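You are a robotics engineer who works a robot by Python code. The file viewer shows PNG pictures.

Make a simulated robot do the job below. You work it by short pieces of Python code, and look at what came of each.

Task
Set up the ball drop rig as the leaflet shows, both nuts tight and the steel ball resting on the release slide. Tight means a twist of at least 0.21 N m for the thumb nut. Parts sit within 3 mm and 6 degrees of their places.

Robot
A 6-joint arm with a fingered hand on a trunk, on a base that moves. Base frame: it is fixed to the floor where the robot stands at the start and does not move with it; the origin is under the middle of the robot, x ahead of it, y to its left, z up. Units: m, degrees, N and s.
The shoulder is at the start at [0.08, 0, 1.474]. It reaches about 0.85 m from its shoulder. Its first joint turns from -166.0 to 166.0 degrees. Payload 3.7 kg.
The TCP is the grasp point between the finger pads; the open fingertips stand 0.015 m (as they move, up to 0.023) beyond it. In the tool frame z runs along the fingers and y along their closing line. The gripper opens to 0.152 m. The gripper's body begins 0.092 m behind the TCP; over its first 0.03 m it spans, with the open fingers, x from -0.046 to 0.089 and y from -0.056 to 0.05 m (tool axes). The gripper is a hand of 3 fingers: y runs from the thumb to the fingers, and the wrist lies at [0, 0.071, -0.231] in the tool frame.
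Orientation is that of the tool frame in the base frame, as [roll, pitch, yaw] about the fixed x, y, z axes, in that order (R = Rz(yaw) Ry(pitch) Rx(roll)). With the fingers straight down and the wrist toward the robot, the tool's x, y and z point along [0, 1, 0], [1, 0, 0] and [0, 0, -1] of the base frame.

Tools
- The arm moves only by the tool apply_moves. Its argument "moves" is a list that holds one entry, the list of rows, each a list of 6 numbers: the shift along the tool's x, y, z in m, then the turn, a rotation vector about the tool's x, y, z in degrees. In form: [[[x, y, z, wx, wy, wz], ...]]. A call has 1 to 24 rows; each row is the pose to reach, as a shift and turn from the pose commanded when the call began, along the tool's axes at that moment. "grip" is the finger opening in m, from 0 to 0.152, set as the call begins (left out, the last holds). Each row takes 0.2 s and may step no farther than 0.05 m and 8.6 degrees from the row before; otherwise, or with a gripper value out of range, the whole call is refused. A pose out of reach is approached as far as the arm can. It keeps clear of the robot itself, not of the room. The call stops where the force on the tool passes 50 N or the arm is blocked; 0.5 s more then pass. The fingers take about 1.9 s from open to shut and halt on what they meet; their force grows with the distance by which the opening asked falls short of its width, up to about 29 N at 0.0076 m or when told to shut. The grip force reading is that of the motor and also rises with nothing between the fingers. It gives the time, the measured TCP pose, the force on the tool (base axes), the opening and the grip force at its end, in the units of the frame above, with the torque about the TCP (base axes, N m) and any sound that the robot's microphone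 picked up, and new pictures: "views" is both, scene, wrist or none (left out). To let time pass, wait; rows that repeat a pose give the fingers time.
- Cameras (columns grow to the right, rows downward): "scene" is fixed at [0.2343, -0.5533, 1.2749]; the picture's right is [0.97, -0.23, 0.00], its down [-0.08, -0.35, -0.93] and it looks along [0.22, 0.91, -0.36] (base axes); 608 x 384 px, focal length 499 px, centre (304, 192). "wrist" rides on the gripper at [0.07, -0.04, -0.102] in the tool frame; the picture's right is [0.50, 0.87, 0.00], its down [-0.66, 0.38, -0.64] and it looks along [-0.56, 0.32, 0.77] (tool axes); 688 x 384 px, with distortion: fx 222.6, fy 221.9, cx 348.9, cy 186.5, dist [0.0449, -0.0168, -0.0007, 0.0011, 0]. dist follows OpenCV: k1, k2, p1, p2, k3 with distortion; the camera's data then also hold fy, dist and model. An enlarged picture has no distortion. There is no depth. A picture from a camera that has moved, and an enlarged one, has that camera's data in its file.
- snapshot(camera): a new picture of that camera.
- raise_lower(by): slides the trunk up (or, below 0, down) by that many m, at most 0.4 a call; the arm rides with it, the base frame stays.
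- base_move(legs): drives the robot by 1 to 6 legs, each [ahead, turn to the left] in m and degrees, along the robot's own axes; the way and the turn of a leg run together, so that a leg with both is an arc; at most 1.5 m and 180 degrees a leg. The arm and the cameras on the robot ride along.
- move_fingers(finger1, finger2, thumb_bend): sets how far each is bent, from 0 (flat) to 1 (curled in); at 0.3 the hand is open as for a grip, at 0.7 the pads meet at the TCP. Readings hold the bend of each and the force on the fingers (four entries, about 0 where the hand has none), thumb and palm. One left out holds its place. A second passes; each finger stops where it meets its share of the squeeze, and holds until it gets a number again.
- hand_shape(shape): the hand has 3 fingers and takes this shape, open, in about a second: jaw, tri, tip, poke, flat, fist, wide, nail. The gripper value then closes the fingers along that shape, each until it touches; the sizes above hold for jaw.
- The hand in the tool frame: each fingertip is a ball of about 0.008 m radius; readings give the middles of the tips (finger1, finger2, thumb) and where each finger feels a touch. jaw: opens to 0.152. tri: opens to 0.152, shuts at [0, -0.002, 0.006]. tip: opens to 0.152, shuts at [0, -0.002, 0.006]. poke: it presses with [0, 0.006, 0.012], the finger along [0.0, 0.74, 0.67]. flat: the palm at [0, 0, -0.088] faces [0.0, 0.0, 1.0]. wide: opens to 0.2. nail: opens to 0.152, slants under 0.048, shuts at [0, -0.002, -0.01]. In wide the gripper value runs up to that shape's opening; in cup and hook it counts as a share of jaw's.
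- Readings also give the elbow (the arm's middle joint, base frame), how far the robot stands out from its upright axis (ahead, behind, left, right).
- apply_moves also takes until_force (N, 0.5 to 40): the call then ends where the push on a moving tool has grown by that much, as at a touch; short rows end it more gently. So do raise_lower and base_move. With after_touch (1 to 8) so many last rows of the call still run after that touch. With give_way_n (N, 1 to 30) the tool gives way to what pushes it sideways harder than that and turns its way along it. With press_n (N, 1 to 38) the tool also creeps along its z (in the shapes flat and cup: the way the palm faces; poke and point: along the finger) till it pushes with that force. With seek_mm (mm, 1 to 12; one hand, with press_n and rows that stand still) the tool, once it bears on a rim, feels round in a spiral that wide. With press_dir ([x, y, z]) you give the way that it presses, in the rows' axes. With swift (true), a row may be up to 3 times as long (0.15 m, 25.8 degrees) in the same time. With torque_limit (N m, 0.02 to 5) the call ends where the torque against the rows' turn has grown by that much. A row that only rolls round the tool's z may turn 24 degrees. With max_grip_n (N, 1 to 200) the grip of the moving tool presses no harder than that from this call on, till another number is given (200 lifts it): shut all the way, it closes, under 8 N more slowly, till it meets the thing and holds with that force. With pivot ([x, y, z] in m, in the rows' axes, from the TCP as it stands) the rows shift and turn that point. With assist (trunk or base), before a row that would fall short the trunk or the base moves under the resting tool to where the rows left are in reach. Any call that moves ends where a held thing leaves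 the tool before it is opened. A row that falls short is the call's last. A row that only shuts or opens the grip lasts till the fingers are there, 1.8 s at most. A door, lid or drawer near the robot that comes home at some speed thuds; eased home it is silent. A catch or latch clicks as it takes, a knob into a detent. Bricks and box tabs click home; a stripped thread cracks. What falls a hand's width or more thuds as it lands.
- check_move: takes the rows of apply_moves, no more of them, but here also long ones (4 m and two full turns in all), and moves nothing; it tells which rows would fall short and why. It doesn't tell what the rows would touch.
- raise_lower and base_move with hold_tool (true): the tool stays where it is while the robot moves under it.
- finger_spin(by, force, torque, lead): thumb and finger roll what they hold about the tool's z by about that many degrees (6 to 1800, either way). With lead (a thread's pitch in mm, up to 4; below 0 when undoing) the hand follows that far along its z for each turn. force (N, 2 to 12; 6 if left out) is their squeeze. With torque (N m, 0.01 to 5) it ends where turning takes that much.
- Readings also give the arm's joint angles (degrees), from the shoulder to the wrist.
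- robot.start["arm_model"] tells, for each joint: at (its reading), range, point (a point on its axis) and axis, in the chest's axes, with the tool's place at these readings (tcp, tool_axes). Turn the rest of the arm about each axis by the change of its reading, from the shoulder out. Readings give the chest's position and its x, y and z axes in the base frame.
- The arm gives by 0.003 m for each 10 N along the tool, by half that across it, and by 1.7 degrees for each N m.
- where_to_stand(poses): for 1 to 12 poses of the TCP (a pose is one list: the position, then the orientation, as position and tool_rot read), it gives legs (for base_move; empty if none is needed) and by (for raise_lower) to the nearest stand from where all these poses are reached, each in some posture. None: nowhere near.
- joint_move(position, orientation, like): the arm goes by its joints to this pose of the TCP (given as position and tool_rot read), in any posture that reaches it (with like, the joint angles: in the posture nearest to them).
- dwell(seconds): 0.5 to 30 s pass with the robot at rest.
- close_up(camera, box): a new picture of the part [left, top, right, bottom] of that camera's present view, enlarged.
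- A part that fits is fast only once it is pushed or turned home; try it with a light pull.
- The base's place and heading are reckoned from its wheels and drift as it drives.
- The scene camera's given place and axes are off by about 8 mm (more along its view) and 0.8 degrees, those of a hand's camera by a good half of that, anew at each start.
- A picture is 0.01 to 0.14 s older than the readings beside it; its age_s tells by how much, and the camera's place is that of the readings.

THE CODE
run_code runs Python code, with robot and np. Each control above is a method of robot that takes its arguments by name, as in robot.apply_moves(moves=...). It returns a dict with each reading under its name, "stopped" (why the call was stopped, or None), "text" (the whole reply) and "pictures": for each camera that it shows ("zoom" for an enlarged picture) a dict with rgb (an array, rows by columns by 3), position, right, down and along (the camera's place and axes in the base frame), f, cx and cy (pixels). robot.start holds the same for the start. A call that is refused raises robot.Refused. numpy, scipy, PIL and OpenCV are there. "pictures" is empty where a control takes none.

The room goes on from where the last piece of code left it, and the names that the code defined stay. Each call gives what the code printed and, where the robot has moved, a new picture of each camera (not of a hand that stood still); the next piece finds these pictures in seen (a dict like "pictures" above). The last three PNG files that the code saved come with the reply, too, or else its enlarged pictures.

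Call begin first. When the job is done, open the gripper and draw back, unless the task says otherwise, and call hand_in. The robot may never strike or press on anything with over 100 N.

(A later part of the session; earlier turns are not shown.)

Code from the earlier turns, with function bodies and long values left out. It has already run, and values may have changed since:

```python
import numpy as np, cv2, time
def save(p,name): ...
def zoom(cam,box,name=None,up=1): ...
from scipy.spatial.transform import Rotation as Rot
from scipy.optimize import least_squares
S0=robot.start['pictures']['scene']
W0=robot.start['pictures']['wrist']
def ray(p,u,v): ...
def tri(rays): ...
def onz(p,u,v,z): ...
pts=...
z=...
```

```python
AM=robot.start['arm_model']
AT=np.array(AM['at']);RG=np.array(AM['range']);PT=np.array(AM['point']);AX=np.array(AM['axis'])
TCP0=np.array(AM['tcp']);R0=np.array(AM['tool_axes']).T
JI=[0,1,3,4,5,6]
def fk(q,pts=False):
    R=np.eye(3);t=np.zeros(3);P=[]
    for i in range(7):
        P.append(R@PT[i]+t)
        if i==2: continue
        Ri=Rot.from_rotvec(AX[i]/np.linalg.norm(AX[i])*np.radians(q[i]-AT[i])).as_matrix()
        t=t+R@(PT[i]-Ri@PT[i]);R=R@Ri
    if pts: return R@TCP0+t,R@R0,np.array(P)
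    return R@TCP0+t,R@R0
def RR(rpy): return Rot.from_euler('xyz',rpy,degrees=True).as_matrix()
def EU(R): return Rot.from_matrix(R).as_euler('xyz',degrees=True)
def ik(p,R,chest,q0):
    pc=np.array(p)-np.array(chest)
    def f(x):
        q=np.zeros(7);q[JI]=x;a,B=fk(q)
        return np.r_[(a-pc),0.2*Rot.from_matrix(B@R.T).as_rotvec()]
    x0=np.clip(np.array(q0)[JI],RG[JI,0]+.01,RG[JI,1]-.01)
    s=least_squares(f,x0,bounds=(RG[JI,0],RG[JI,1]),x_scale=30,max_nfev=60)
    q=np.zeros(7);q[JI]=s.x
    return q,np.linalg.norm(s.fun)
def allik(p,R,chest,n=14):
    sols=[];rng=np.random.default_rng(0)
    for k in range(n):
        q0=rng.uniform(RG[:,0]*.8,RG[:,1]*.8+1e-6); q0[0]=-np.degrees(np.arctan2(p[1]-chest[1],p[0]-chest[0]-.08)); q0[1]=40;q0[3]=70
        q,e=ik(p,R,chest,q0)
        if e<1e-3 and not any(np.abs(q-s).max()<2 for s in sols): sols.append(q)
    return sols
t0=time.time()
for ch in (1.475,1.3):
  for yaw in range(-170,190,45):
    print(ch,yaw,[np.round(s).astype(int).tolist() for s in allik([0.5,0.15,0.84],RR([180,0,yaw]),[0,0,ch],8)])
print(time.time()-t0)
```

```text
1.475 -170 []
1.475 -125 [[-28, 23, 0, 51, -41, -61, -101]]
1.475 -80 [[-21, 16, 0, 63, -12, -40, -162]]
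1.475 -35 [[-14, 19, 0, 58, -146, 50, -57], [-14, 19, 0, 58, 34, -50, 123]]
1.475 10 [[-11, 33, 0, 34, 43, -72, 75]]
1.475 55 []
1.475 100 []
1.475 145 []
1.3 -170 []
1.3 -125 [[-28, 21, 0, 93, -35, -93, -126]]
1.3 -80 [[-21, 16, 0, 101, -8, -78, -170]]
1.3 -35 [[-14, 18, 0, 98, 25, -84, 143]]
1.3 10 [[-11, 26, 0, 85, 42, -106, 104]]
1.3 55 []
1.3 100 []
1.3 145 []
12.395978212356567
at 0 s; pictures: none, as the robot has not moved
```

```python
Z6=[0,0,0,0,0,0]
tips={}
for sh in ['jaw','tri','tip','nail']:
    r=robot.hand_shape(shape=sh)
    for g in [0.152,0.1,0.08,0.06,0.045,0.03,0.02,0.01,0.0]:
        r=robot.apply_moves(moves=[[Z6]],grip=g)
        tips[sh,g]=np.array(r['fingertips'])
        print(sh,g,r['opening'],r['bend'],r['fingertips'],r['grasp_force'])
        if g==0.03 and sh in('jaw','tip','nail'):
            a=zoom('scene',[0,40,160,145]); b=robot.snapshot(camera='wrist')['pictures']['wrist']
            save(np.hstack([a['rgb'][:384],b['rgb']]) if a['rgb'].shape[0]==384 else b['rgb'],sh+'.png')
print(r['text'])
```

```text
jaw 0.152 0.1519 [0.3, 0.3, 0.3] [[0.0737, 0.0433, 0.0058], [-0.0734, 0.042, 0.0064], [-0.0006, -0.0837, 0.0062]] 0.0
jaw 0.1 0.098 [0.44, 0.44, 0.45] [[0.0499, 0.0291, 0.0065], [-0.0505, 0.0286, 0.0061], [0.0, -0.0577, 0.0056]] 0.0
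jaw 0.08 0.0784 [0.5, 0.5, 0.49] [[0.0414, 0.0242, 0.006], [-0.0403, 0.0236, 0.0064], [0.0005, -0.0481, 0.0055]] 0.1
jaw 0.06 0.0568 [0.57, 0.57, 0.55] [[0.0297, 0.0168, 0.0047], [-0.0304, 0.0168, 0.0048], [0.0005, -0.0344, 0.0049]] 0.0
jaw 0.045 0.0439 [0.59, 0.59, 0.58] [[0.0253, 0.0153, 0.0053], [-0.0254, 0.015, 0.0056], [-0.0006, -0.0297, 0.0058]] 0.0
jaw 0.03 0.0298 [0.64, 0.64, 0.62] [[0.0167, 0.0104, 0.0046], [-0.0169, 0.0099, 0.005], [0.0006, -0.0227, 0.0052]] 0.0
jaw 0.02 0.0205 [0.68, 0.68, 0.64] [[0.0118, 0.0078, 0.0039], [-0.0118, 0.0072, 0.004], [0.0001, -0.0158, 0.0033]] 0.0
jaw 0.01 0.0098 [0.69, 0.69, 0.67] [[0.01, 0.0057, 0.0057], [-0.0106, 0.0056, 0.0057], [0.0001, -0.0125, 0.0063]] 0.0
jaw 0.0 0.0 [0.71, 0.71, 0.7] [[0.0061, 0.0023, 0.0052], [-0.0064, 0.0032, 0.0064], [0.0, -0.0071, 0.0052]] 29.2
tri 0.152 0.1517 [0.3, 0.3, 0.3] [[0.073, 0.0424, 0.0066], [-0.0729, 0.0411, 0.0061], [0.0001, -0.0846, 0.0065]] 0.2
tri 0.1 0.0996 [0.44, 0.44, 0.44] [[0.0496, 0.0292, 0.0065], [-0.0504, 0.0293, 0.0058], [0.0003, -0.0582, 0.0068]] 0.2
tri 0.08 0.0795 [0.49, 0.49, 0.49] [[0.0412, 0.0238, 0.0055], [-0.0406, 0.0241, 0.0062], [-0.0003, -0.0478, 0.006]] 0.0
tri 0.06 0.0569 [0.56, 0.56, 0.55] [[0.0302, 0.0184, 0.0042], [-0.0299, 0.0173, 0.0055], [-0.0003, -0.0364, 0.0058]] 0.0
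tri 0.045 0.0455 [0.59, 0.59, 0.58] [[0.0257, 0.0148, 0.0059], [-0.0262, 0.0147, 0.0058], [-0.0003, -0.0299, 0.0059]] 0.1
tri 0.03 0.0298 [0.63, 0.63, 0.62] [[0.0193, 0.0104, 0.0057], [-0.0189, 0.0109, 0.0068], [0.0001, -0.0229, 0.0062]] 0.0
tri 0.02 0.0205 [0.69, 0.69, 0.65] [[0.0114, 0.0065, 0.004], [-0.0112, 0.0061, 0.0037], [0.0003, -0.0151, 0.0045]] 0.1
tri 0.01 0.0106 [0.68, 0.68, 0.67] [[0.0106, 0.006, 0.005], [-0.0105, 0.006, 0.0055], [-0.0004, -0.0128, 0.0058]] 0.1
tri 0.0 0.0001 [0.7, 0.7, 0.7] [[0.0067, 0.0038, 0.0068], [-0.008, 0.004, 0.006], [0.0006, -0.0067, 0.0066]] 28.8
tip 0.152 0.1523 [0.3, 0.3, 0.3] [[0.0725, 0.0421, 0.0066], [-0.0728, 0.0417, 0.0058], [-0.0001, -0.0855, 0.0059]] 0.0
tip 0.1 0.0983 [0.44, 0.44, 0.44] [[0.0501, 0.0293, 0.0066], [-0.0494, 0.0294, 0.0056], [0.0008, -0.0576, 0.0057]] 0.2
tip 0.08 0.0782 [0.5, 0.5, 0.49] [[0.0406, 0.0238, 0.006], [-0.0417, 0.0235, 0.0061], [-0.0005, -0.0475, 0.0062]] 0.0
tip 0.06 0.0583 [0.55, 0.55, 0.55] [[0.0317, 0.018, 0.0054], [-0.0318, 0.0176, 0.0056], [0.0004, -0.0364, 0.0066]] 0.1
tip 0.045 0.0401 [0.63, 0.63, 0.6] [[0.0198, 0.0114, 0.0035], [-0.0195, 0.0113, 0.0043], [-0.0001, -0.0241, 0.0041]] 0.1
tip 0.03 0.0307 [0.66, 0.66, 0.63] [[0.0147, 0.0095, 0.0025], [-0.0153, 0.0093, 0.0034], [0.0002, -0.0189, 0.0042]] 0.0
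tip 0.02 0.0199 [0.7, 0.7, 0.65] [[0.01, 0.0063, 0.0026], [-0.0101, 0.0061, 0.0029], [0.0, -0.0121, 0.0039]] 0.1
tip 0.01 0.0107 [0.68, 0.68, 0.67] [[0.0118, 0.0067, 0.0063], [-0.0107, 0.0072, 0.006], [0.0, -0.0125, 0.0062]] 0.2
tip 0.0 0.0002 [0.71, 0.71, 0.7] [[0.0053, 0.0024, 0.0058], [-0.0047, 0.0029, 0.0063], [-0.0002, -0.0063, 0.0055]] 29.2
nail 0.152 0.1502 [0.3, 0.3, 0.31] [[0.072, 0.0426, 0.0058], [-0.0718, 0.0419, 0.0053], [0.0003, -0.084, 0.0061]] 0.0
nail 0.1 0.0996 [0.44, 0.44, 0.44] [[0.0484, 0.0286, 0.0073], [-0.0492, 0.0286, 0.0068], [-0.0001, -0.0595, 0.0065]] 0.0
nail 0.08 0.0788 [0.49, 0.49, 0.49] [[0.041, 0.0245, 0.0057], [-0.0405, 0.0247, 0.0064], [0.0003, -0.0477, 0.0066]] 0.1
nail 0.06 0.0576 [0.57, 0.57, 0.48] [[0.0313, 0.0178, -0.0018], [-0.0311, 0.018, -0.0021], [0.0003, -0.0366, -0.0023]] 0.0
nail 0.045 0.0471 [0.63, 0.63, 0.49] [[0.0256, 0.0157, -0.0092], [-0.0266, 0.0152, -0.0102], [0.0, -0.0334, -0.0089]] 0.0
nail 0.03 0.0274 [0.71, 0.71, 0.55] [[0.0161, 0.0086, -0.0122], [-0.0164, 0.0091, -0.0122], [-0.0004, -0.021, -0.0105]] 0.0
nail 0.02 0.0196 [0.71, 0.71, 0.56] [[0.0149, 0.0088, -0.01], [-0.0157, 0.009, -0.0101], [0.0002, -0.0182, -0.0106]] 0.1
nail 0.01 0.0098 [0.73, 0.73, 0.6] [[0.0109, 0.0064, -0.0102], [-0.0109, 0.006, -0.01], [0.0001, -0.0133, -0.0105]] 0.1
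nail 0.0 0.0004 [0.75, 0.75, 0.88] [[0.0075, 0.0034, -0.01], [-0.007, 0.0036, -0.0096], [-0.0001, -0.0067, -0.0088]] 29.0
time: 44.2
position: [0.0182, 0.4801, 1.0514]
tool_rot: [179.9, 0.0, 90.1]
wrist_force: [0.1, -0.6, 0.0]
mean force: [-0.01, 0.15, -0.18]
wrist_torque: [-0.03, 0.0, 0.01]
opening: 0.0004
grasp_force: 29.0
shape: nail
bend: [0.75, 0.75, 0.88]
finger forces: [0.0, 0.0, 0.0, 0.1, 0.1, 0.1]
fingertips: [[0.0075, 0.0034, -0.01], [-0.007, 0.0036, -0.0096], [-0.0001, -0.0067, -0.0088]]
joint angles: [-88.9, 34.9, 0.0, 77.5, 42.4, -107.6, 104.1]
elbow: [0.0821, 0.2256, 1.2161]
joints allow a turn about the tool's z of: [70.0, -10.0]
trunk travel left (down, up): [-0.834, 0.006]
robot x, y, heading: [-0.0018, 0.0031, -0.0]
stands out: [0.268, 0.268, 0.575, 0.304]
chest position: [-0.0002, 0.001, 1.4749]
chest axes: [[1.0, 0.0, 0.0], [0.0, 1.0, -0.0002], [0.0, 0.0002, 1.0]]
at 44 s; pictures: scene, wrist, jaw.png, tip.png, nail.png
```

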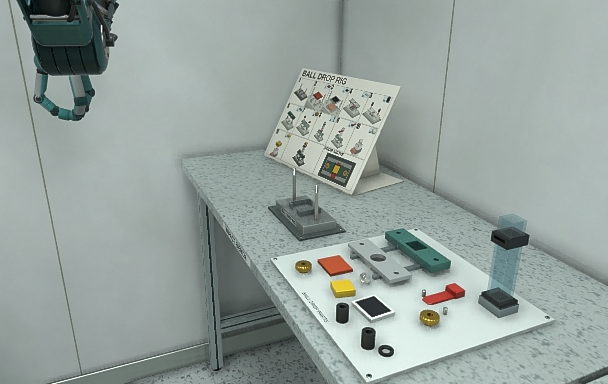

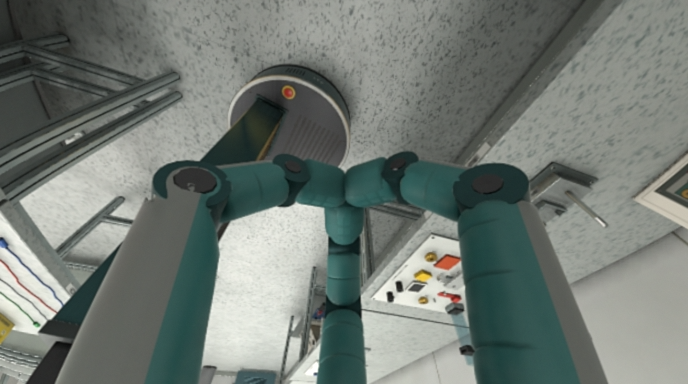

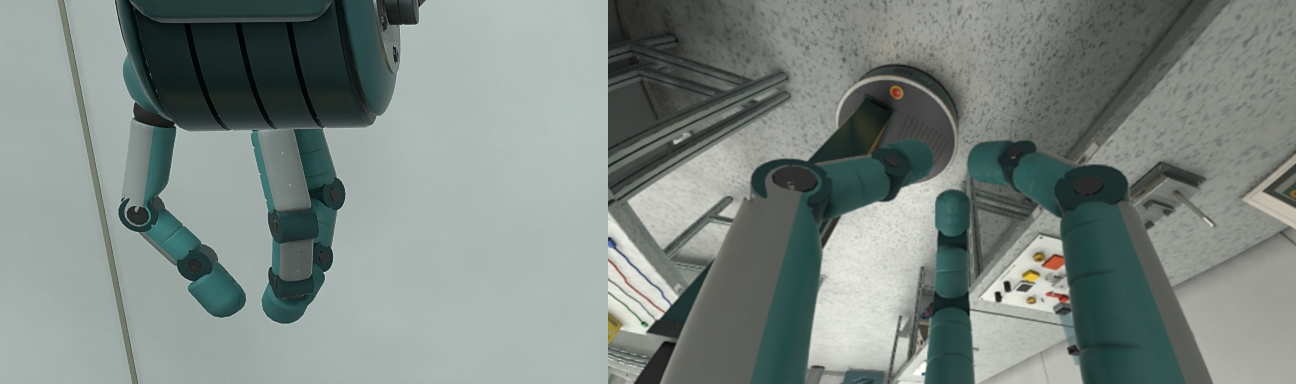

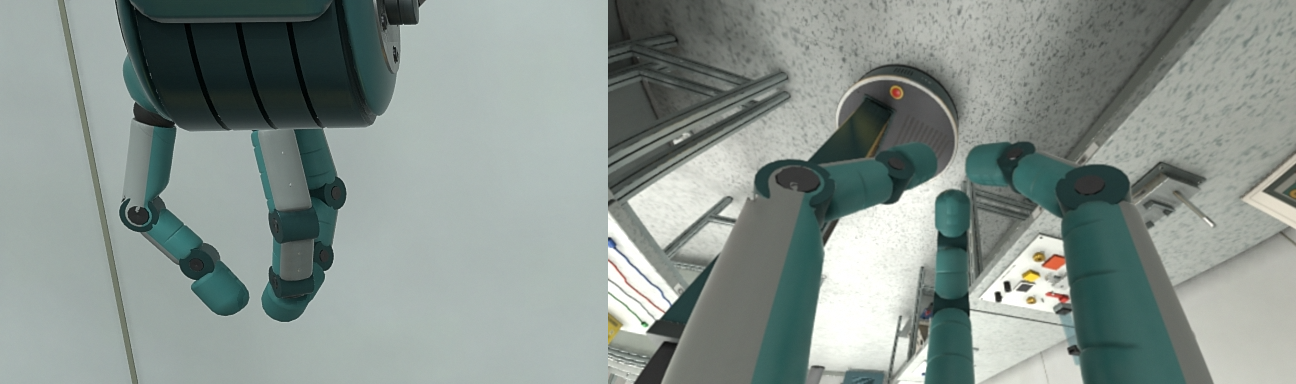

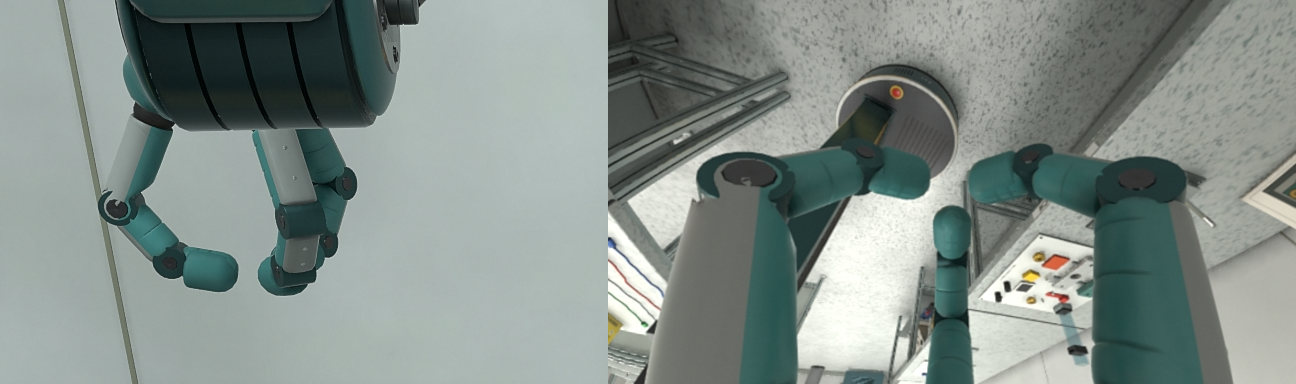

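```python
AXn=np.array([a/np.linalg.norm(a) if np.linalg.norm(a)>0 else a for a in AX])
def rod(a,th):
    K=np.array([[0,-a[2],a[1]],[a[2],0,-a[0]],[-a[1],a[0],0]]);return np.eye(3)+np.sin(th)*K+(1-np.cos(th))*K@K
def fkj(q):
    R=np.eye(3);t=np.zeros(3);P=[];A=[]
    for i in JI:
        P.append(R@PT[i]+t);A.append(R@AXn[i])
        Ri=rod(AXn[i],np.radians(q[i]-AT[i]))
        t=t+R@(PT[i]-Ri@PT[i]);R=R@Ri
    p=R@TCP0+t;P=np.array(P);A=np.array(A)
    return p,R@R0,np.vstack([np.cross(A,p-P).T,A.T])
def ik2(p,R,chest,q0,it=40):
    q=np.array(q0,float);pc=np.array(p)-np.array(chest)
    for k in range(it):
        a,B,J=fkj(q)
        e=np.r_[pc-a,Rot.from_matrix(R@B.T).as_rotvec()]
        if np.linalg.norm(e)<1e-5: break
        dq=np.linalg.solve(J.T@J+1e-4*np.eye(6),J.T@e)
        m=np.abs(dq).max()
        if m>0.4: dq*=0.4/m
        q[JI]+=np.degrees(dq)
    return q,np.linalg.norm(e)
def margin(q): return np.min(np.minimum(q[JI]-RG[JI,0],RG[JI,1]-q[JI]))
def yawrange(p,chest,mg=2):
    az=np.degrees(np.arctan2(p[1]-chest[1],p[0]-chest[0]-.08))
    q0,e=ik2(p,RR([180,0,az-90]),chest,[-az,20,0,80,0,-60,180])
    if e>1e-3: return None
    out=[]
    for s in (-1,1):
        q=q0.copy();y=az-90;ok=[]
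        for k in range(40):
            q,e=ik2(p,RR([180,0,y]),chest,q)
            qq=q.copy();qq[6]=(qq[6]+180)%360-180
            if e>1e-3: break
            m=np.minimum(qq[JI]-RG[JI,0],RG[JI,1]-qq[JI])
            if m[:5].min()<mg: break
            ok.append((round(y),round(qq[6])))
            y+=5*s
        out.append(ok[-1] if ok else None)
    return out,np.round(q0).astype(int).tolist()
for nm,p in {'rig':(0.47,0.43,0.86),'rigtop':(0.47,0.43,1.08),'pad':(0.474,0.206,0.83),'spB':(0.45,-0.02,0.84),'tube':(0.686,0.026,0.95),'bridge':(0.635,0.21,0.84),'slide':(0.64,0.074,0.83)}.items():
    for ch in (1.475,1.4,1.3):
        print(nm,ch,yawrange(p,[0,0,ch]))
```

```text
rig 1.475 None
rig 1.4 ([(-72, -127), (-12, 127)], [-48, 43, 0, 35, 0, -39, 180])
rig 1.3 ([(-117, -92), (33, 92)], [-48, 40, 0, 63, 0, -64, 180])
rigtop 1.475 ([(-132, -79), (48, 80)], [-48, 42, 0, 70, 0, -72, 180])
rigtop 1.4 ([(-142, -81), (58, 81)], [-48, 47, 0, 77, 0, -84, 180])
rigtop 1.3 ([(-127, -108), (43, 108)], [-48, 57, 0, 80, 0, -97, 180])
pad 1.475 ([(-147, -63), (23, 63)], [-28, 16, 0, 60, 0, -36, 180])
pad 1.4 ([(-207, -27), (83, 27)], [-28, 13, 0, 82, 0, -54, 180])
pad 1.3 ([(-157, -91), (33, 91)], [-28, 15, 0, 100, 0, -75, 180])
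spB 1.475 ([(-288, 12), (102, -12)], [3, 1, 0, 82, 0, -44, 180])
spB 1.4 ([(-203, -69), (17, 69)], [3, 0, 0, 100, 0, -60, 180])
spB 1.3 ([(-173, -108), (-13, 108)], [3, 4, 0, 118, 0, -82, 180])
tube 1.475 None
tube 1.4 ([(-138, -113), (-38, 113)], [-2, 47, 0, 49, 0, -55, 180])
tube 1.3 ([(-163, -98), (-13, 98)], [-2, 50, 0, 65, 0, -74, 180])
bridge 1.475 None
bridge 1.4 None
bridge 1.3 ([(-129, -101), (-9, 101)], [-21, 43, 0, 54, 0, -57, 180])
slide 1.475 None
slide 1.4 ([(-107, -131), (-57, 131)], [-8, 42, 0, 32, 0, -33, 180])
slide 1.3 ([(-162, -84), (-2, 84)], [-8, 36, 0, 64, 0, -61, 180])
at 44 s; pictures: none, as the robot has not moved
```

```python
ST={'r':None,'cmd':None}
def pose(r=None):
    r=r or ST['r']; return np.array(r['position'],float),RR(r['tool_rot'])
def rec(r):
    ST['r']=r; return r
def brief(r=None,tag=''):
    r=r or ST['r']
    print(tag,'p',np.array(r['position']),'rot',r['tool_rot'],'F',r.get('mean force',r['wrist_force']),'T',r['wrist_torque'],'op',r['opening'],'gf',r['grasp_force'],'stop:',r['stopped'],*(['SOUND',r[k]] for k in r if 'sound' in k))
def sync(): ST['cmd']=pose()
def rows_to(targets,step=0.04,ang=7.0):
    p0,R0_=ST['cmd']; rows=[];poses=[];pp,Rp=p0,R0_
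    for p,R in targets:
        p=np.array(p,float);rv=Rot.from_matrix(Rp.T@R).as_rotvec()
        n=max(1,int(np.ceil(max(np.linalg.norm(p-pp)/step,np.degrees(np.linalg.norm(rv))/ang)-1e-9)))
        for k in range(1,n+1):
            poses.append((pp+(p-pp)*k/n,Rp@Rot.from_rotvec(rv*k/n).as_matrix()))
        pp,Rp=p,R
    return poses
def rel(poses):
    p0,R0_=ST['cmd']
    return [[float(x) for x in np.r_[R0_.T@(p-p0),np.degrees(Rot.from_matrix(R0_.T@R).as_rotvec())]] for p,R in poses]
def go(p=None,R=None,via=(),step=0.04,ang=7.0,hold=0,**kw):
    p=ST['cmd'][0] if p is None else np.array(p,float)
    if R is None: R=ST['cmd'][1]
    elif np.isscalar(R): R=RR([180,0,R])
    poses=rows_to(list(via)+[(p,R)],step,ang)+[(p,R)]*hold
    while poses:
        ch=poses[:24];poses=poses[24:]
        r=rec(robot.apply_moves(moves=[rel(ch)],**kw))
        if r['stopped'] or 'short' in r['text']:
            print('  [go]',r['stopped'],[l for l in r['text'].split('\n') if 'short' in l]); sync(); return r
        ST['cmd']=ch[-1]
    return r
def chk(p,R,via=()):
    if np.isscalar(R): R=RR([180,0,R])
    return robot.check_move(moves=[rel(list(via)+[(np.array(p,float),R)])])['text']
def grip(g,n=1,**kw):
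    return rec(robot.apply_moves(moves=[[Z6]*n],grip=g,**kw))
rec(robot.hand_shape(shape='jaw')); sync(); brief()
via=[(np.array([0.22,0.42,1.12]),RR([180,0,45])),(np.array([0.38,0.30,1.15]),RR([180,0,5]))]
print(chk([0.46,0.12,1.15],-20,via))
```

```text
p [0.0182 0.4801 1.0514] rot [179.9, 0.0, 90.1] F [0.8, -0.2, 0.2] T [0.02, 0.02, -0.02] op 0.1455 gf 0.2 stop: None
would fall short: row 3 (row 3: joint 5 at its end (1 is at the shoulder); short by 0.149 m and 19.0 degrees; no clear posture reaches the last pose from here; it does with the base -0.1 m ahead and 0.0 to the left; it does with the tool turned by [14.0, -5.0, 0.0] degrees about the base axes; with assist the robot looks for a place from which the rows are in reach)
fingertips at the last pose, as now bent (base frame): [[0.509, 0.059, 1.14], [0.383, 0.105, 1.14], [0.487, 0.193, 1.14]]
at 45 s; pictures: scene, wrist
```

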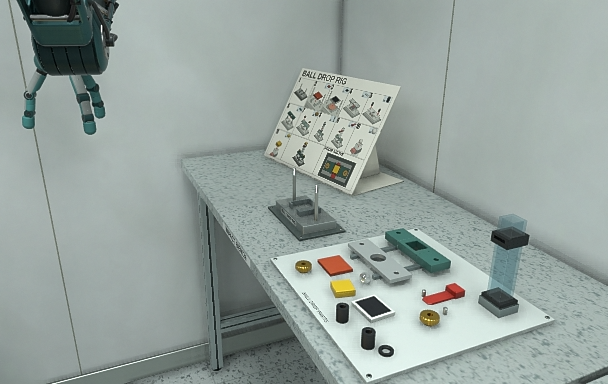

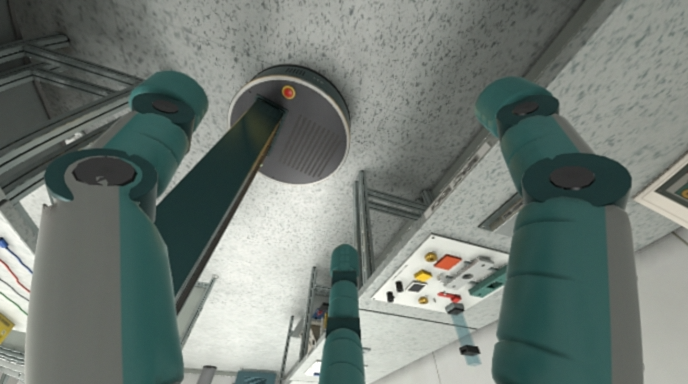

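```python
def simpath(targets,chest=None,verbose=False):
    q=np.array(ST['r']['joint angles'],float); chest=ST['r']['chest position'] if chest is None else chest
    worst=1e9;bad=None
    tg=[(np.array(p,float),RR([180,0,R]) if np.isscalar(R) else R) for p,R in targets]
    for p,R in rows_to(tg,0.03,6):
        q,e=ik2(p,R,chest,q); m=margin(q) if e<1e-3 else -99
        if m<worst: worst=m;bad=(p.round(3),q.round())
        if verbose: print(p,q.round(),round(m,1))
    return round(worst,1),bad,q.round()
via=[(np.array([0.22,0.42,1.05]),RR([180,0,45])),(np.array([0.38,0.28,1.05]),RR([180,0,0]))]
print(simpath(via+[([0.48,0.15,1.03],-20)]))
print(chk([0.48,0.15,1.03],-20,via))
```

```text
(np.float64(7.5), (array([0.043, 0.473, 1.051]), array([ -86.,   33.,    0.,   82.,   42., -108.,  107.])), array([-12.,  18.,   0., 101.,  33., -95., 133.]))
every row is in reach
fingertips at the last pose, as now bent (base frame): [[0.532, 0.085, 1.021], [0.399, 0.134, 1.021], [0.508, 0.226, 1.021]]
at 45 s; pictures: scene, wrist
```

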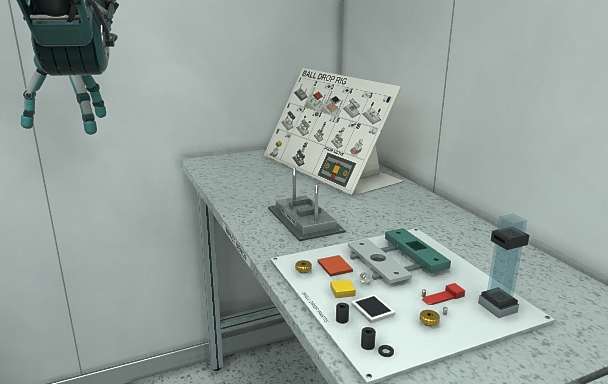

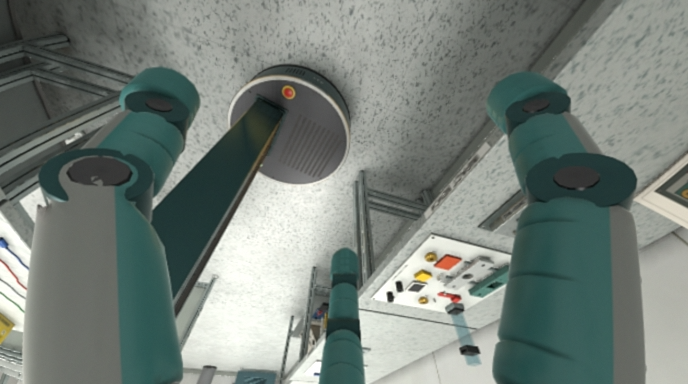

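```python
r=go([0.48,0.15,1.03],-20,via=via); brief(); print(r['joint angles'],r['chest position'],r['robot x, y, heading'])
```

```text
p [0.4786 0.1484 1.0294] rot [179.9, 0.1, -20.2] F [-0.5, 0.4, -0.4] T [0.01, 0.01, 0.01] op 0.1512 gf 0.1 stop: None
[-12.3, 18.1, 0.0, 101.8, 33.0, -94.9, 132.8] [-0.0007, 0.0014, 1.4749] [-0.0018, 0.0031, -0.0]
at 50 s; pictures: scene, wrist
```

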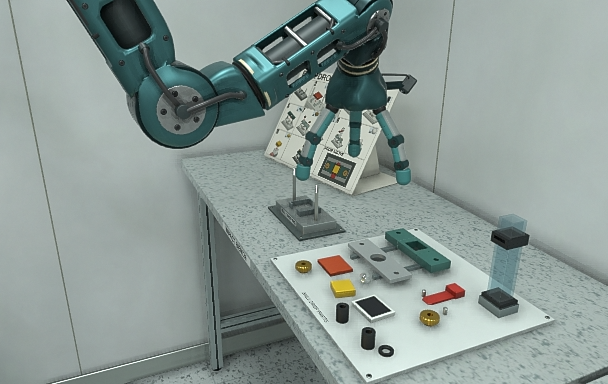

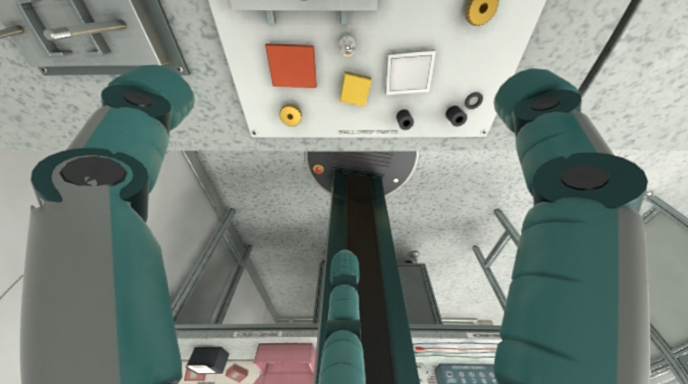

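```python
def zrange(xy,yaw,ch):
    ok=[]
    az=np.degrees(np.arctan2(xy[1],xy[0]-.08))
    for z in np.arange(0.82,1.2,0.02):
        q,e=ik2([xy[0],xy[1],z],RR([180,0,yaw]),[0,0,ch],[-az+10,25,0,80,25,-80,135])
        if e<1e-3 and margin(q)>2 and q[3]>15: ok.append(round(z,2))
    return (float(ok[0]),float(ok[-1])) if ok else None
for nm,p in {'rig':(0.47,0.43),'studL':(0.46,0.49),'studR':(0.48,0.37),'pad':(0.474,0.206),'sample':(0.494,0.066),'spB':(0.45,-0.02),'nutB':(0.565,0.015),'tube':(0.686,0.026),'bridge':(0.635,0.21),'slide':(0.64,0.074)}.items():
    print(nm,[(ch,zrange(p,-20,ch)) for ch in (1.28,1.32,1.36,1.4)])
```

```text
rig [(1.28, (0.82, 1.18)), (1.32, (0.82, 1.18)), (1.36, (0.82, 1.18)), (1.4, (0.86, 1.18))]
studL [(1.28, (0.82, 1.18)), (1.32, (0.84, 1.18)), (1.36, (0.88, 1.18)), (1.4, (0.92, 1.18))]
studR [(1.28, (0.82, 1.14)), (1.32, (0.82, 1.18)), (1.36, (0.82, 1.18)), (1.4, (0.82, 1.18))]
pad [(1.28, (0.82, 0.96)), (1.32, (0.82, 1.0)), (1.36, (0.82, 1.04)), (1.4, (0.82, 1.08))]
sample [(1.28, (0.82, 0.9)), (1.32, (0.82, 0.94)), (1.36, (0.82, 0.98)), (1.4, (0.82, 1.02))]
spB [(1.28, (0.82, 0.84)), (1.32, (0.82, 0.88)), (1.36, (0.82, 0.92)), (1.4, (0.82, 0.96))]
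nutB [(1.28, (0.82, 0.94)), (1.32, (0.82, 0.98)), (1.36, (0.82, 1.02)), (1.4, (0.82, 1.06))]
tube [(1.28, (0.9, 1.18)), (1.32, (0.94, 1.18)), (1.36, (0.98, 1.18)), (1.4, (1.02, 1.18))]
bridge [(1.28, (0.82, 1.18)), (1.32, (0.84, 1.18)), (1.36, (0.88, 1.18)), (1.4, (0.92, 1.18))]
slide [(1.28, (0.82, 1.1)), (1.32, (0.82, 1.14)), (1.36, (0.86, 1.18)), (1.4, (0.9, 1.18))]
at 50 s; pictures: none, as the robot has not moved
```

```python
def trunk(h):
    d=h-ST['r']['chest position'][2]
    if abs(d)<0.004: return
    c=ST['cmd']
    r=rec(robot.raise_lower(by=float(d),hold_tool=True)); sync()
    print('trunk',r['chest position'],r['stopped'],'moved',(ST['cmd'][0]-c[0]).round(4))
VIEWS=[]
def view(tag,boxes=([180,0,520,190],)):
    r=rec(robot.dwell(seconds=0.5))
    v={'tag':tag,'r':{k:r[k] for k in r if k!='pictures'},'raw':robot.snapshot(camera='wrist')['pictures']['wrist'],'z':[zoom('wrist',b) for b in boxes]}
    VIEWS.append(v); return v
view('m0')
trunk(1.40); brief()
def tilt(yaw,rx=0,ry=0): return Rot.from_rotvec(np.radians([rx,ry,0])).as_matrix()@RR([180,0,yaw])
plan=[([0.52,0.15,0.97],tilt(-20)),([0.56,0.20,0.97],tilt(-45)),([0.58,0.27,0.99],tilt(-20)),([0.55,0.25,0.97],tilt(10)),([0.50,0.30,1.0],tilt(-20,0,-15)),([0.50,0.40,1.02],tilt(-20)),([0.52,0.36,1.02],tilt(20)),([0.45,0.36,1.02],tilt(-10,12,0))]
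print(simpath(plan))
```

```text
trunk [0.0002, 0.0004, 1.3996] None moved [-0.001  -0.0019 -0.0003]
 p [0.479  0.1481 1.0297] rot [179.9, 0.1, -20.2] F [-0.4, -0.8, -0.1] T [-0.04, -0.01, -0.01] op 0.1512 gf 0.1 stop: None
(np.float64(12.3), (array([0.493, 0.149, 1.01 ]), array([ -12.,   24.,    0.,  105.,   34., -103.,  138.])), array([-34.,  29.,   0.,  95.,  36., -84., 144.]))
at 52 s; pictures: scene, wrist, 076_zoom.png
```

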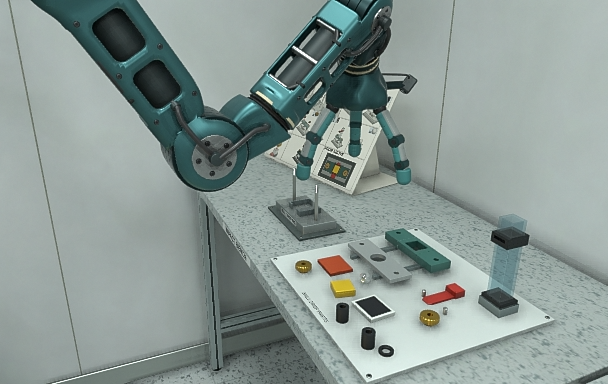

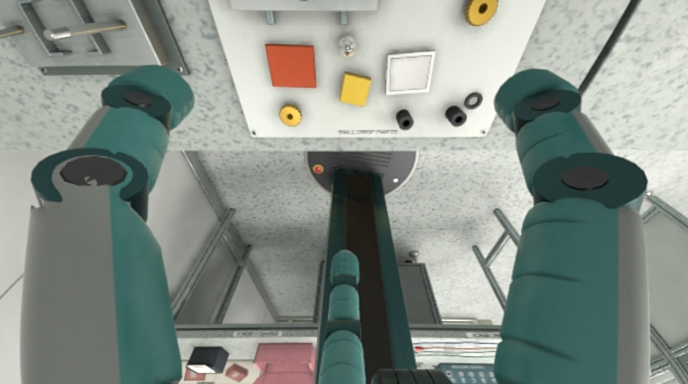

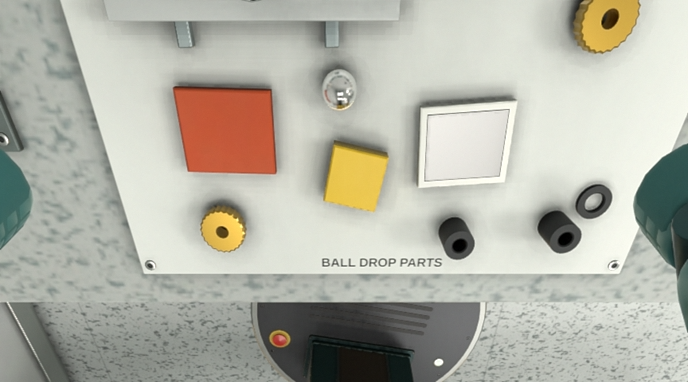

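```python
B3=([180,0,520,190],[180,0,360,100],[340,0,520,100])
for i,(p,R) in enumerate(plan):
    r=go(p,R); brief(tag=str(i))
    if r['stopped']: break
    view('v%d'%i,B3)
ims=[v['z'][0]['rgb'][:380,:684] for v in VIEWS[1:9]]
save(np.vstack([np.hstack(ims[0:2]),np.hstack(ims[2:4])]),'a.png');save(np.vstack([np.hstack(ims[4:6]),np.hstack(ims[6:8])]),'b.png')
```

```text
0 p [0.5196 0.1498 0.9708] rot [179.8, 0.3, -20.2] F [0.8, -0.4, 1.3] T [0.0, -0.01, -0.01] op 0.1512 gf 0.1 stop: None
1 p [0.5589 0.2004 0.9715] rot [179.9, -0.1, -45.0] F [-0.5, -0.2, -0.6] T [0.05, 0.03, 0.01] op 0.1512 gf 0.0 stop: None
2 p [0.579  0.2722 0.9923] rot [179.9, -0.3, -19.7] F [1.0, -0.2, 0.2] T [0.01, 0.02, 0.01] op 0.1512 gf 0.0 stop: None
3 p [0.5492 0.2502 0.9695] rot [-179.8, 0.0, 10.1] F [-0.3, 0.5, -0.8] T [0.03, 0.01, 0.0] op 0.1512 gf 0.1 stop: None
4 p [0.4995 0.3006 1.0007] rot [-174.4, -14.1, -20.7] F [-0.5, 0.5, 0.8] T [0.0, 0.02, -0.03] op 0.1512 gf 0.0 stop: None
5 p [0.4983 0.401  1.0203] rot [-180.0, 0.1, -20.1] F [-0.4, -0.1, 0.4] T [-0.02, -0.01, 0.0] op 0.1512 gf 0.0 stop: None
6 p [0.5192 0.3613 1.0207] rot [-179.8, -0.3, 20.2] F [-0.7, -0.5, 0.3] T [0.0, 0.04, 0.0] op 0.1512 gf 0.0 stop: None
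7 p [0.4498 0.3596 1.0197] rot [-168.0, 2.1, -9.7] F [-0.3, 0.3, -0.6] T [-0.02, -0.05, 0.02] op 0.1512 gf 0.0 stop: None
at 67 s; pictures: scene, wrist, a.png, b.png
```

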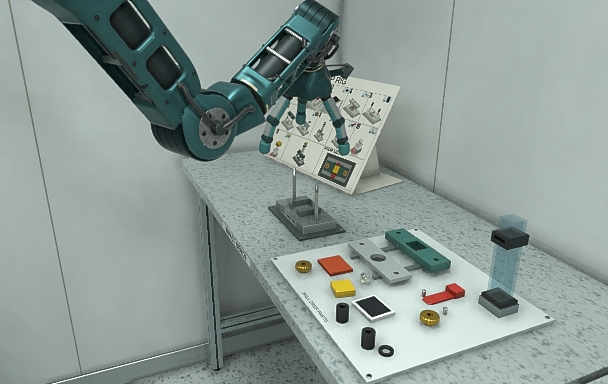

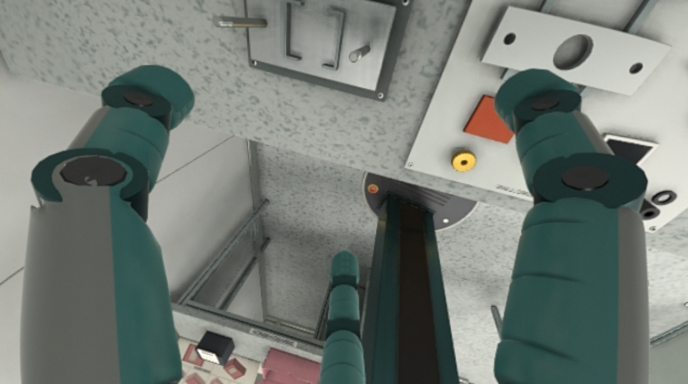

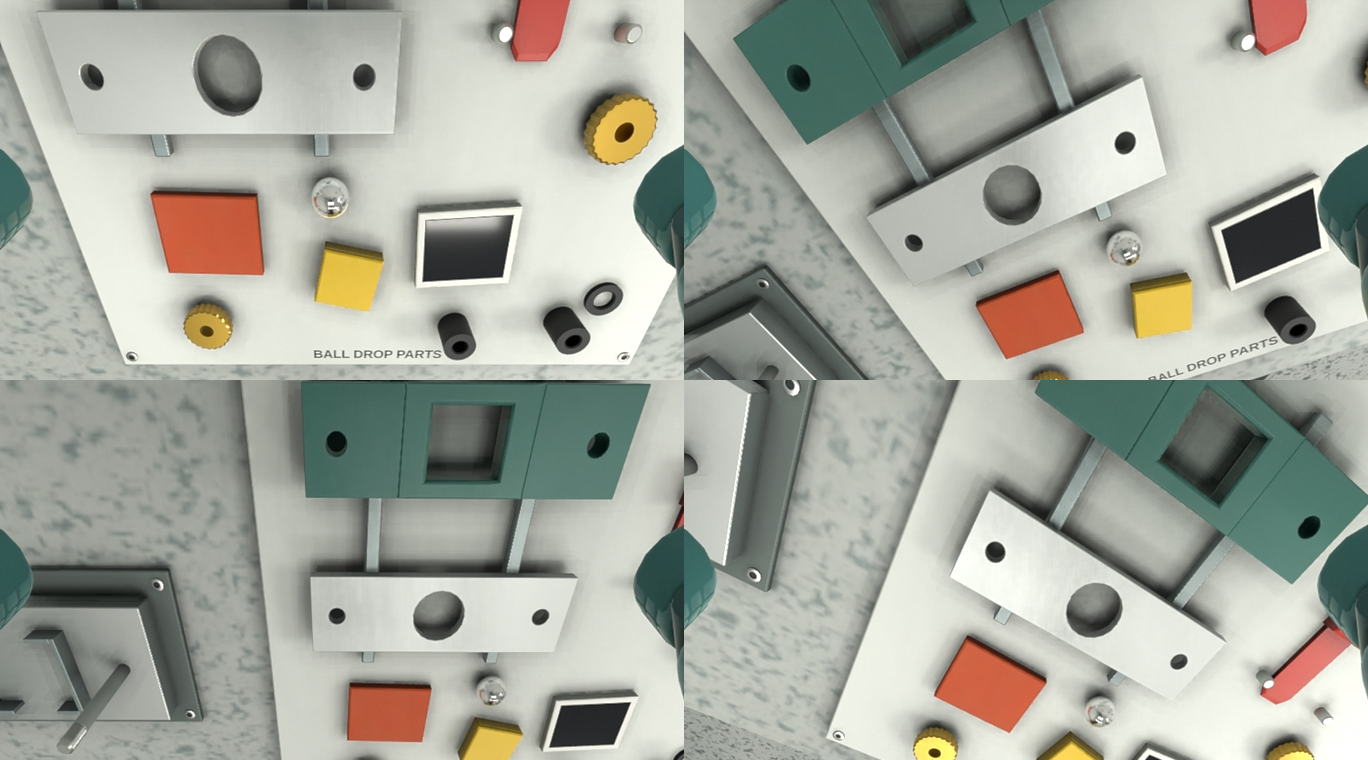

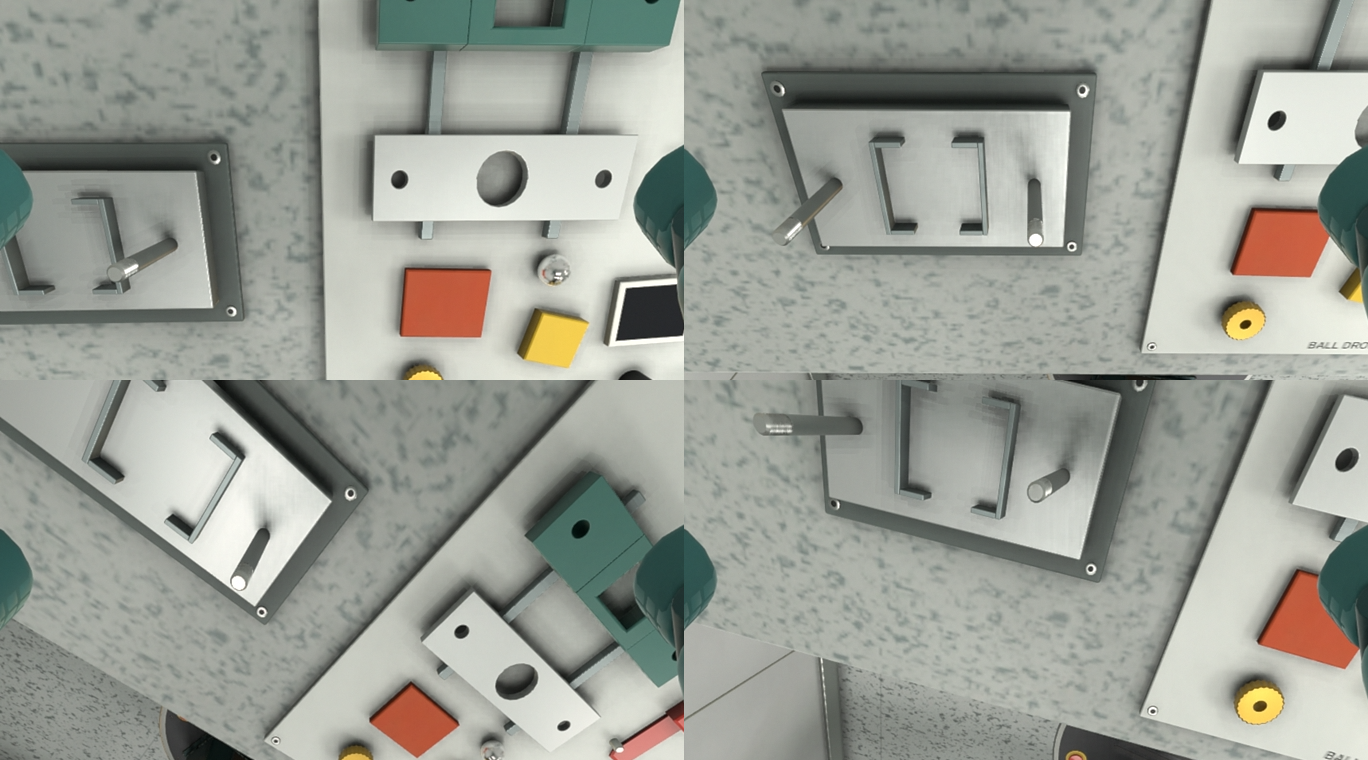

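```python
def camR(p): 
    M=np.array([p['right'],p['down'],p['along']],float).T; U,_,Vt=np.linalg.svd(M); return U@Vt
for v in VIEWS:
    p,R=pose(v['r']); z=v['z'][0]
    print(v['tag'],R.T@(z['position']-p),np.degrees(Rot.from_matrix(R.T@camR(z)).as_rotvec()))
SZ=[zoom('scene',b) for b in ([200,160,352,256],[300,180,452,276],[230,220,382,316],[330,240,482,336],[290,288,442,384],[440,230,592,326])]
def ortho(p,C,Rc,z,ext,res):
    x0,x1,y0,y1=ext
    xs=np.arange(x0,x1,res);ys=np.arange(y0,y1,res)
    X,Y=np.meshgrid(xs,ys); P=np.stack([X,Y,np.full_like(X,z)],-1)-C
    Q=P@Rc; u=Q[...,0]/Q[...,2]*p['f']+p['cx']; v=Q[...,1]/Q[...,2]*p['f']+p['cy']
    u[Q[...,2]<=0]=-10
    h,w=p['rgb'].shape[:2]
    im=cv2.remap(p['rgb'],(u).astype(np.float32),(v).astype(np.float32),cv2.INTER_CUBIC)
    m=(u>3)&(u<w-4)&(v>3)&(v<h-4)
    return im,m,u,v
ext=(0.33,0.78,-0.12,0.60);res=0.0005
IM=[]
for i,v in enumerate(VIEWS):
    for z in v['z']: IM.append((i,z))
for z in SZ: IM.append((-1,z))
sift=cv2.SIFT_create(contrastThreshold=0.012)
FE=[]
for i,z in IM:
    im,m,u,v=ortho(z,np.array(z['position']),camR(z),0.819,ext,res)
    g=cv2.cvtColor(im,cv2.COLOR_RGB2GRAY); m=cv2.erode(m.astype(np.uint8),np.ones((15,15)))
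    k,d=sift.detectAndCompute(g,m)
    xy=np.array([a.pt for a in k],np.float32)
    uv=np.stack([cv2.remap(u.astype(np.float32),xy[:,:1],xy[:,1:],cv2.INTER_LINEAR)[:,0],cv2.remap(v.astype(np.float32),xy[:,:1],xy[:,1:],cv2.INTER_LINEAR)[:,0]],1)
    FE.append((xy*res+[ext[0],ext[2]],uv,d))
print([len(f[0]) for f in FE])
```

```text
m0 [ 0.069  -0.0405 -0.1054] [-36.2425 -20.8728  57.4956]
v0 [ 0.0696 -0.0408 -0.1033] [-36.2648 -21.052   57.5475]
v1 [ 0.0702 -0.0412 -0.1021] [-36.1342 -21.0033  57.4203]
v2 [ 0.071  -0.0396 -0.102 ] [-36.3469 -21.1384  57.4789]
v3 [ 0.0689 -0.0405 -0.1049] [-36.1977 -20.8744  57.5264]
v4 [ 0.0692 -0.0394 -0.1041] [-36.2512 -20.9369  57.375 ]
v5 [ 0.069  -0.0403 -0.103 ] [-36.2531 -20.8407  57.3345]
v6 [ 0.0687 -0.0394 -0.1029] [-36.2819 -20.8562  57.2087]
v7 [ 0.0696 -0.0398 -0.1044] [-36.2485 -20.9629  57.2546]
[2689, 962, 70, 82, 1094, 127, 77, 1142, 246, 61, 1125, 162, 66, 1232, 294, 82, 1935, 227, 192, 1435, 158, 216, 1539, 343, 177, 2608, 4010, 2124, 1167, 777, 719]
at 67 s; pictures: 131_zoom.png, 132_zoom.png, 133_zoom.png
```

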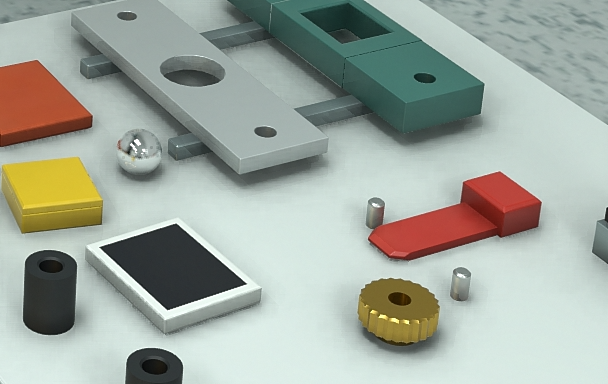

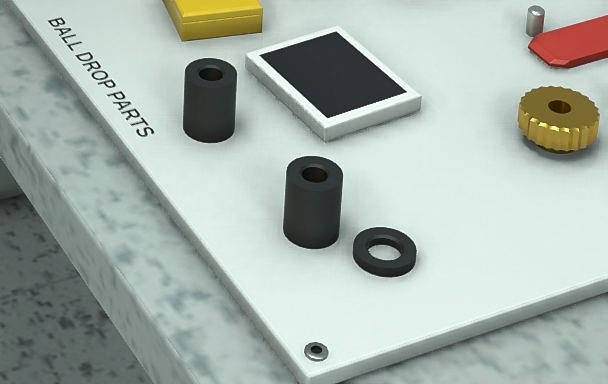

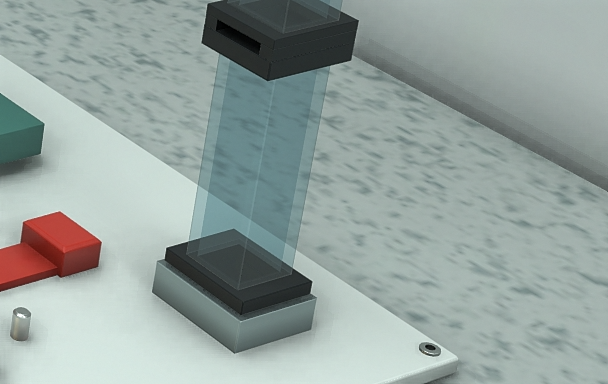

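```python
from scipy.sparse import lil_matrix
from scipy.spatial import cKDTree
def match(a,b,rad=0.025):
    A,B=FE[a],FE[b]
    if len(A[0])<5 or len(B[0])<5: return []
    D=np.linalg.norm(A[0][:,None]-B[0][None],axis=2)
    dd=np.sqrt(np.maximum((A[2]**2).sum(1)[:,None]+(B[2]**2).sum(1)[None]-2*A[2]@B[2].T,0)); dd[D>rad]=1e4
    j=dd.argmin(1); s=np.sort(dd,1); ok=(s[:,0]<0.72*s[:,1])&(s[:,0]<230)&(dd.argmin(0)[j]==np.arange(len(j)))
    i=np.where(ok)[0]; j=j[ok]
    if len(i)<10: return []
    H,inl=cv2.findHomography(A[0][i]*1000,B[0][j]*1000,cv2.RANSAC,0.9)
    if H is None or inl.sum()<10: return []
    inl=inl[:,0]>0
    return list(zip(i[inl],j[inl]))
PAIRS={}
for a in range(len(IM)):
    for b in range(a+1,len(IM)):
        if IM[a][0]==IM[b][0]: continue
        m=match(a,b)
        if m: PAIRS[a,b]=m
print({(IM[a][0],IM[b][0],a,b):len(m) for (a,b),m in PAIRS.items() if len(m)>25})
```

```text
{(0, 1, 0, 1): 212, (0, 2, 0, 4): 105, (0, 3, 0, 7): 61, (0, 4, 0, 10): 158, (0, 5, 0, 13): 39, (0, 6, 0, 16): 160, (0, 7, 0, 19): 119, (0, 8, 0, 22): 151, (0, -1, 0, 27): 27, (0, -1, 0, 29): 35, (1, 2, 1, 4): 90, (1, 3, 1, 7): 33, (1, 4, 1, 10): 97, (1, 6, 1, 16): 96, (1, 7, 1, 19): 77, (1, 8, 1, 22): 68, (1, -1, 1, 29): 30, (2, 3, 4, 7): 103, (2, 3, 4, 8): 42, (2, 4, 4, 10): 49, (2, 4, 4, 11): 37, (2, 5, 4, 13): 90, (2, 5, 4, 14): 49, (2, 6, 4, 16): 71, (2, 6, 4, 18): 46, (2, 7, 4, 19): 87, (2, 7, 4, 21): 60, (2, 8, 4, 22): 37, (2, 8, 4, 24): 30, (3, 4, 7, 10): 146, (3, 4, 7, 11): 46, (3, 5, 7, 13): 230, (3, 5, 7, 14): 92, (3, 6, 7, 16): 170, (3, 6, 7, 18): 53, (3, 7, 7, 19): 195, (3, 7, 7, 21): 78, (3, 8, 7, 22): 106, (3, 8, 7, 24): 35, (3, 5, 8, 13): 86, (3, 5, 8, 14): 73, (3, 6, 8, 16): 34, (3, 6, 8, 18): 27, (3, 7, 8, 19): 65, (3, 7, 8, 21): 66, (4, 5, 10, 13):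 102, (4, 6, 10, 16): 188, (4, 6, 10, 18): 31, (4, 7, 10, 19): 162, (4, 8, 10, 22): 152, (4, 8, 10, 24): 38, (4, 5, 11, 13): 42, (4, 6, 11, 16): 42, (4, 6, 11, 18): 43, (4, 7, 11, 19): 36, (4, 8, 11, 22): 28, (4, 8, 11, 24): 29, (5, 6, 13, 16): 216, (5, 6, 13, 18): 53, (5, 7, 13, 19): 209, (5, 7, 13, 20): 40, (5, 7, 13, 21): 71, (5, 8, 13, 22): 164, (5, 8, 13, 24): 35, (5, 6, 14, 16): 50, (5, 6, 14, 18): 30, (5, 7, 14, 19): 60, (5, 7, 14, 21): 62, (6, 7, 16, 19): 510, (6, 7, 16, 20): 59, (6, 7, 16, 21): 53, (6, 8, 16, 22): 628, (6, 8, 16, 23): 101, (6, 8, 16, 24): 39, (6, 7, 18, 19): 71, (6, 7, 18, 21): 50, (7, 8, 19, 22): 385, (7, 8, 19, 24): 33, (7, 8, 20, 22): 45}
at 67 s; pictures: none, as the robot has not moved
```

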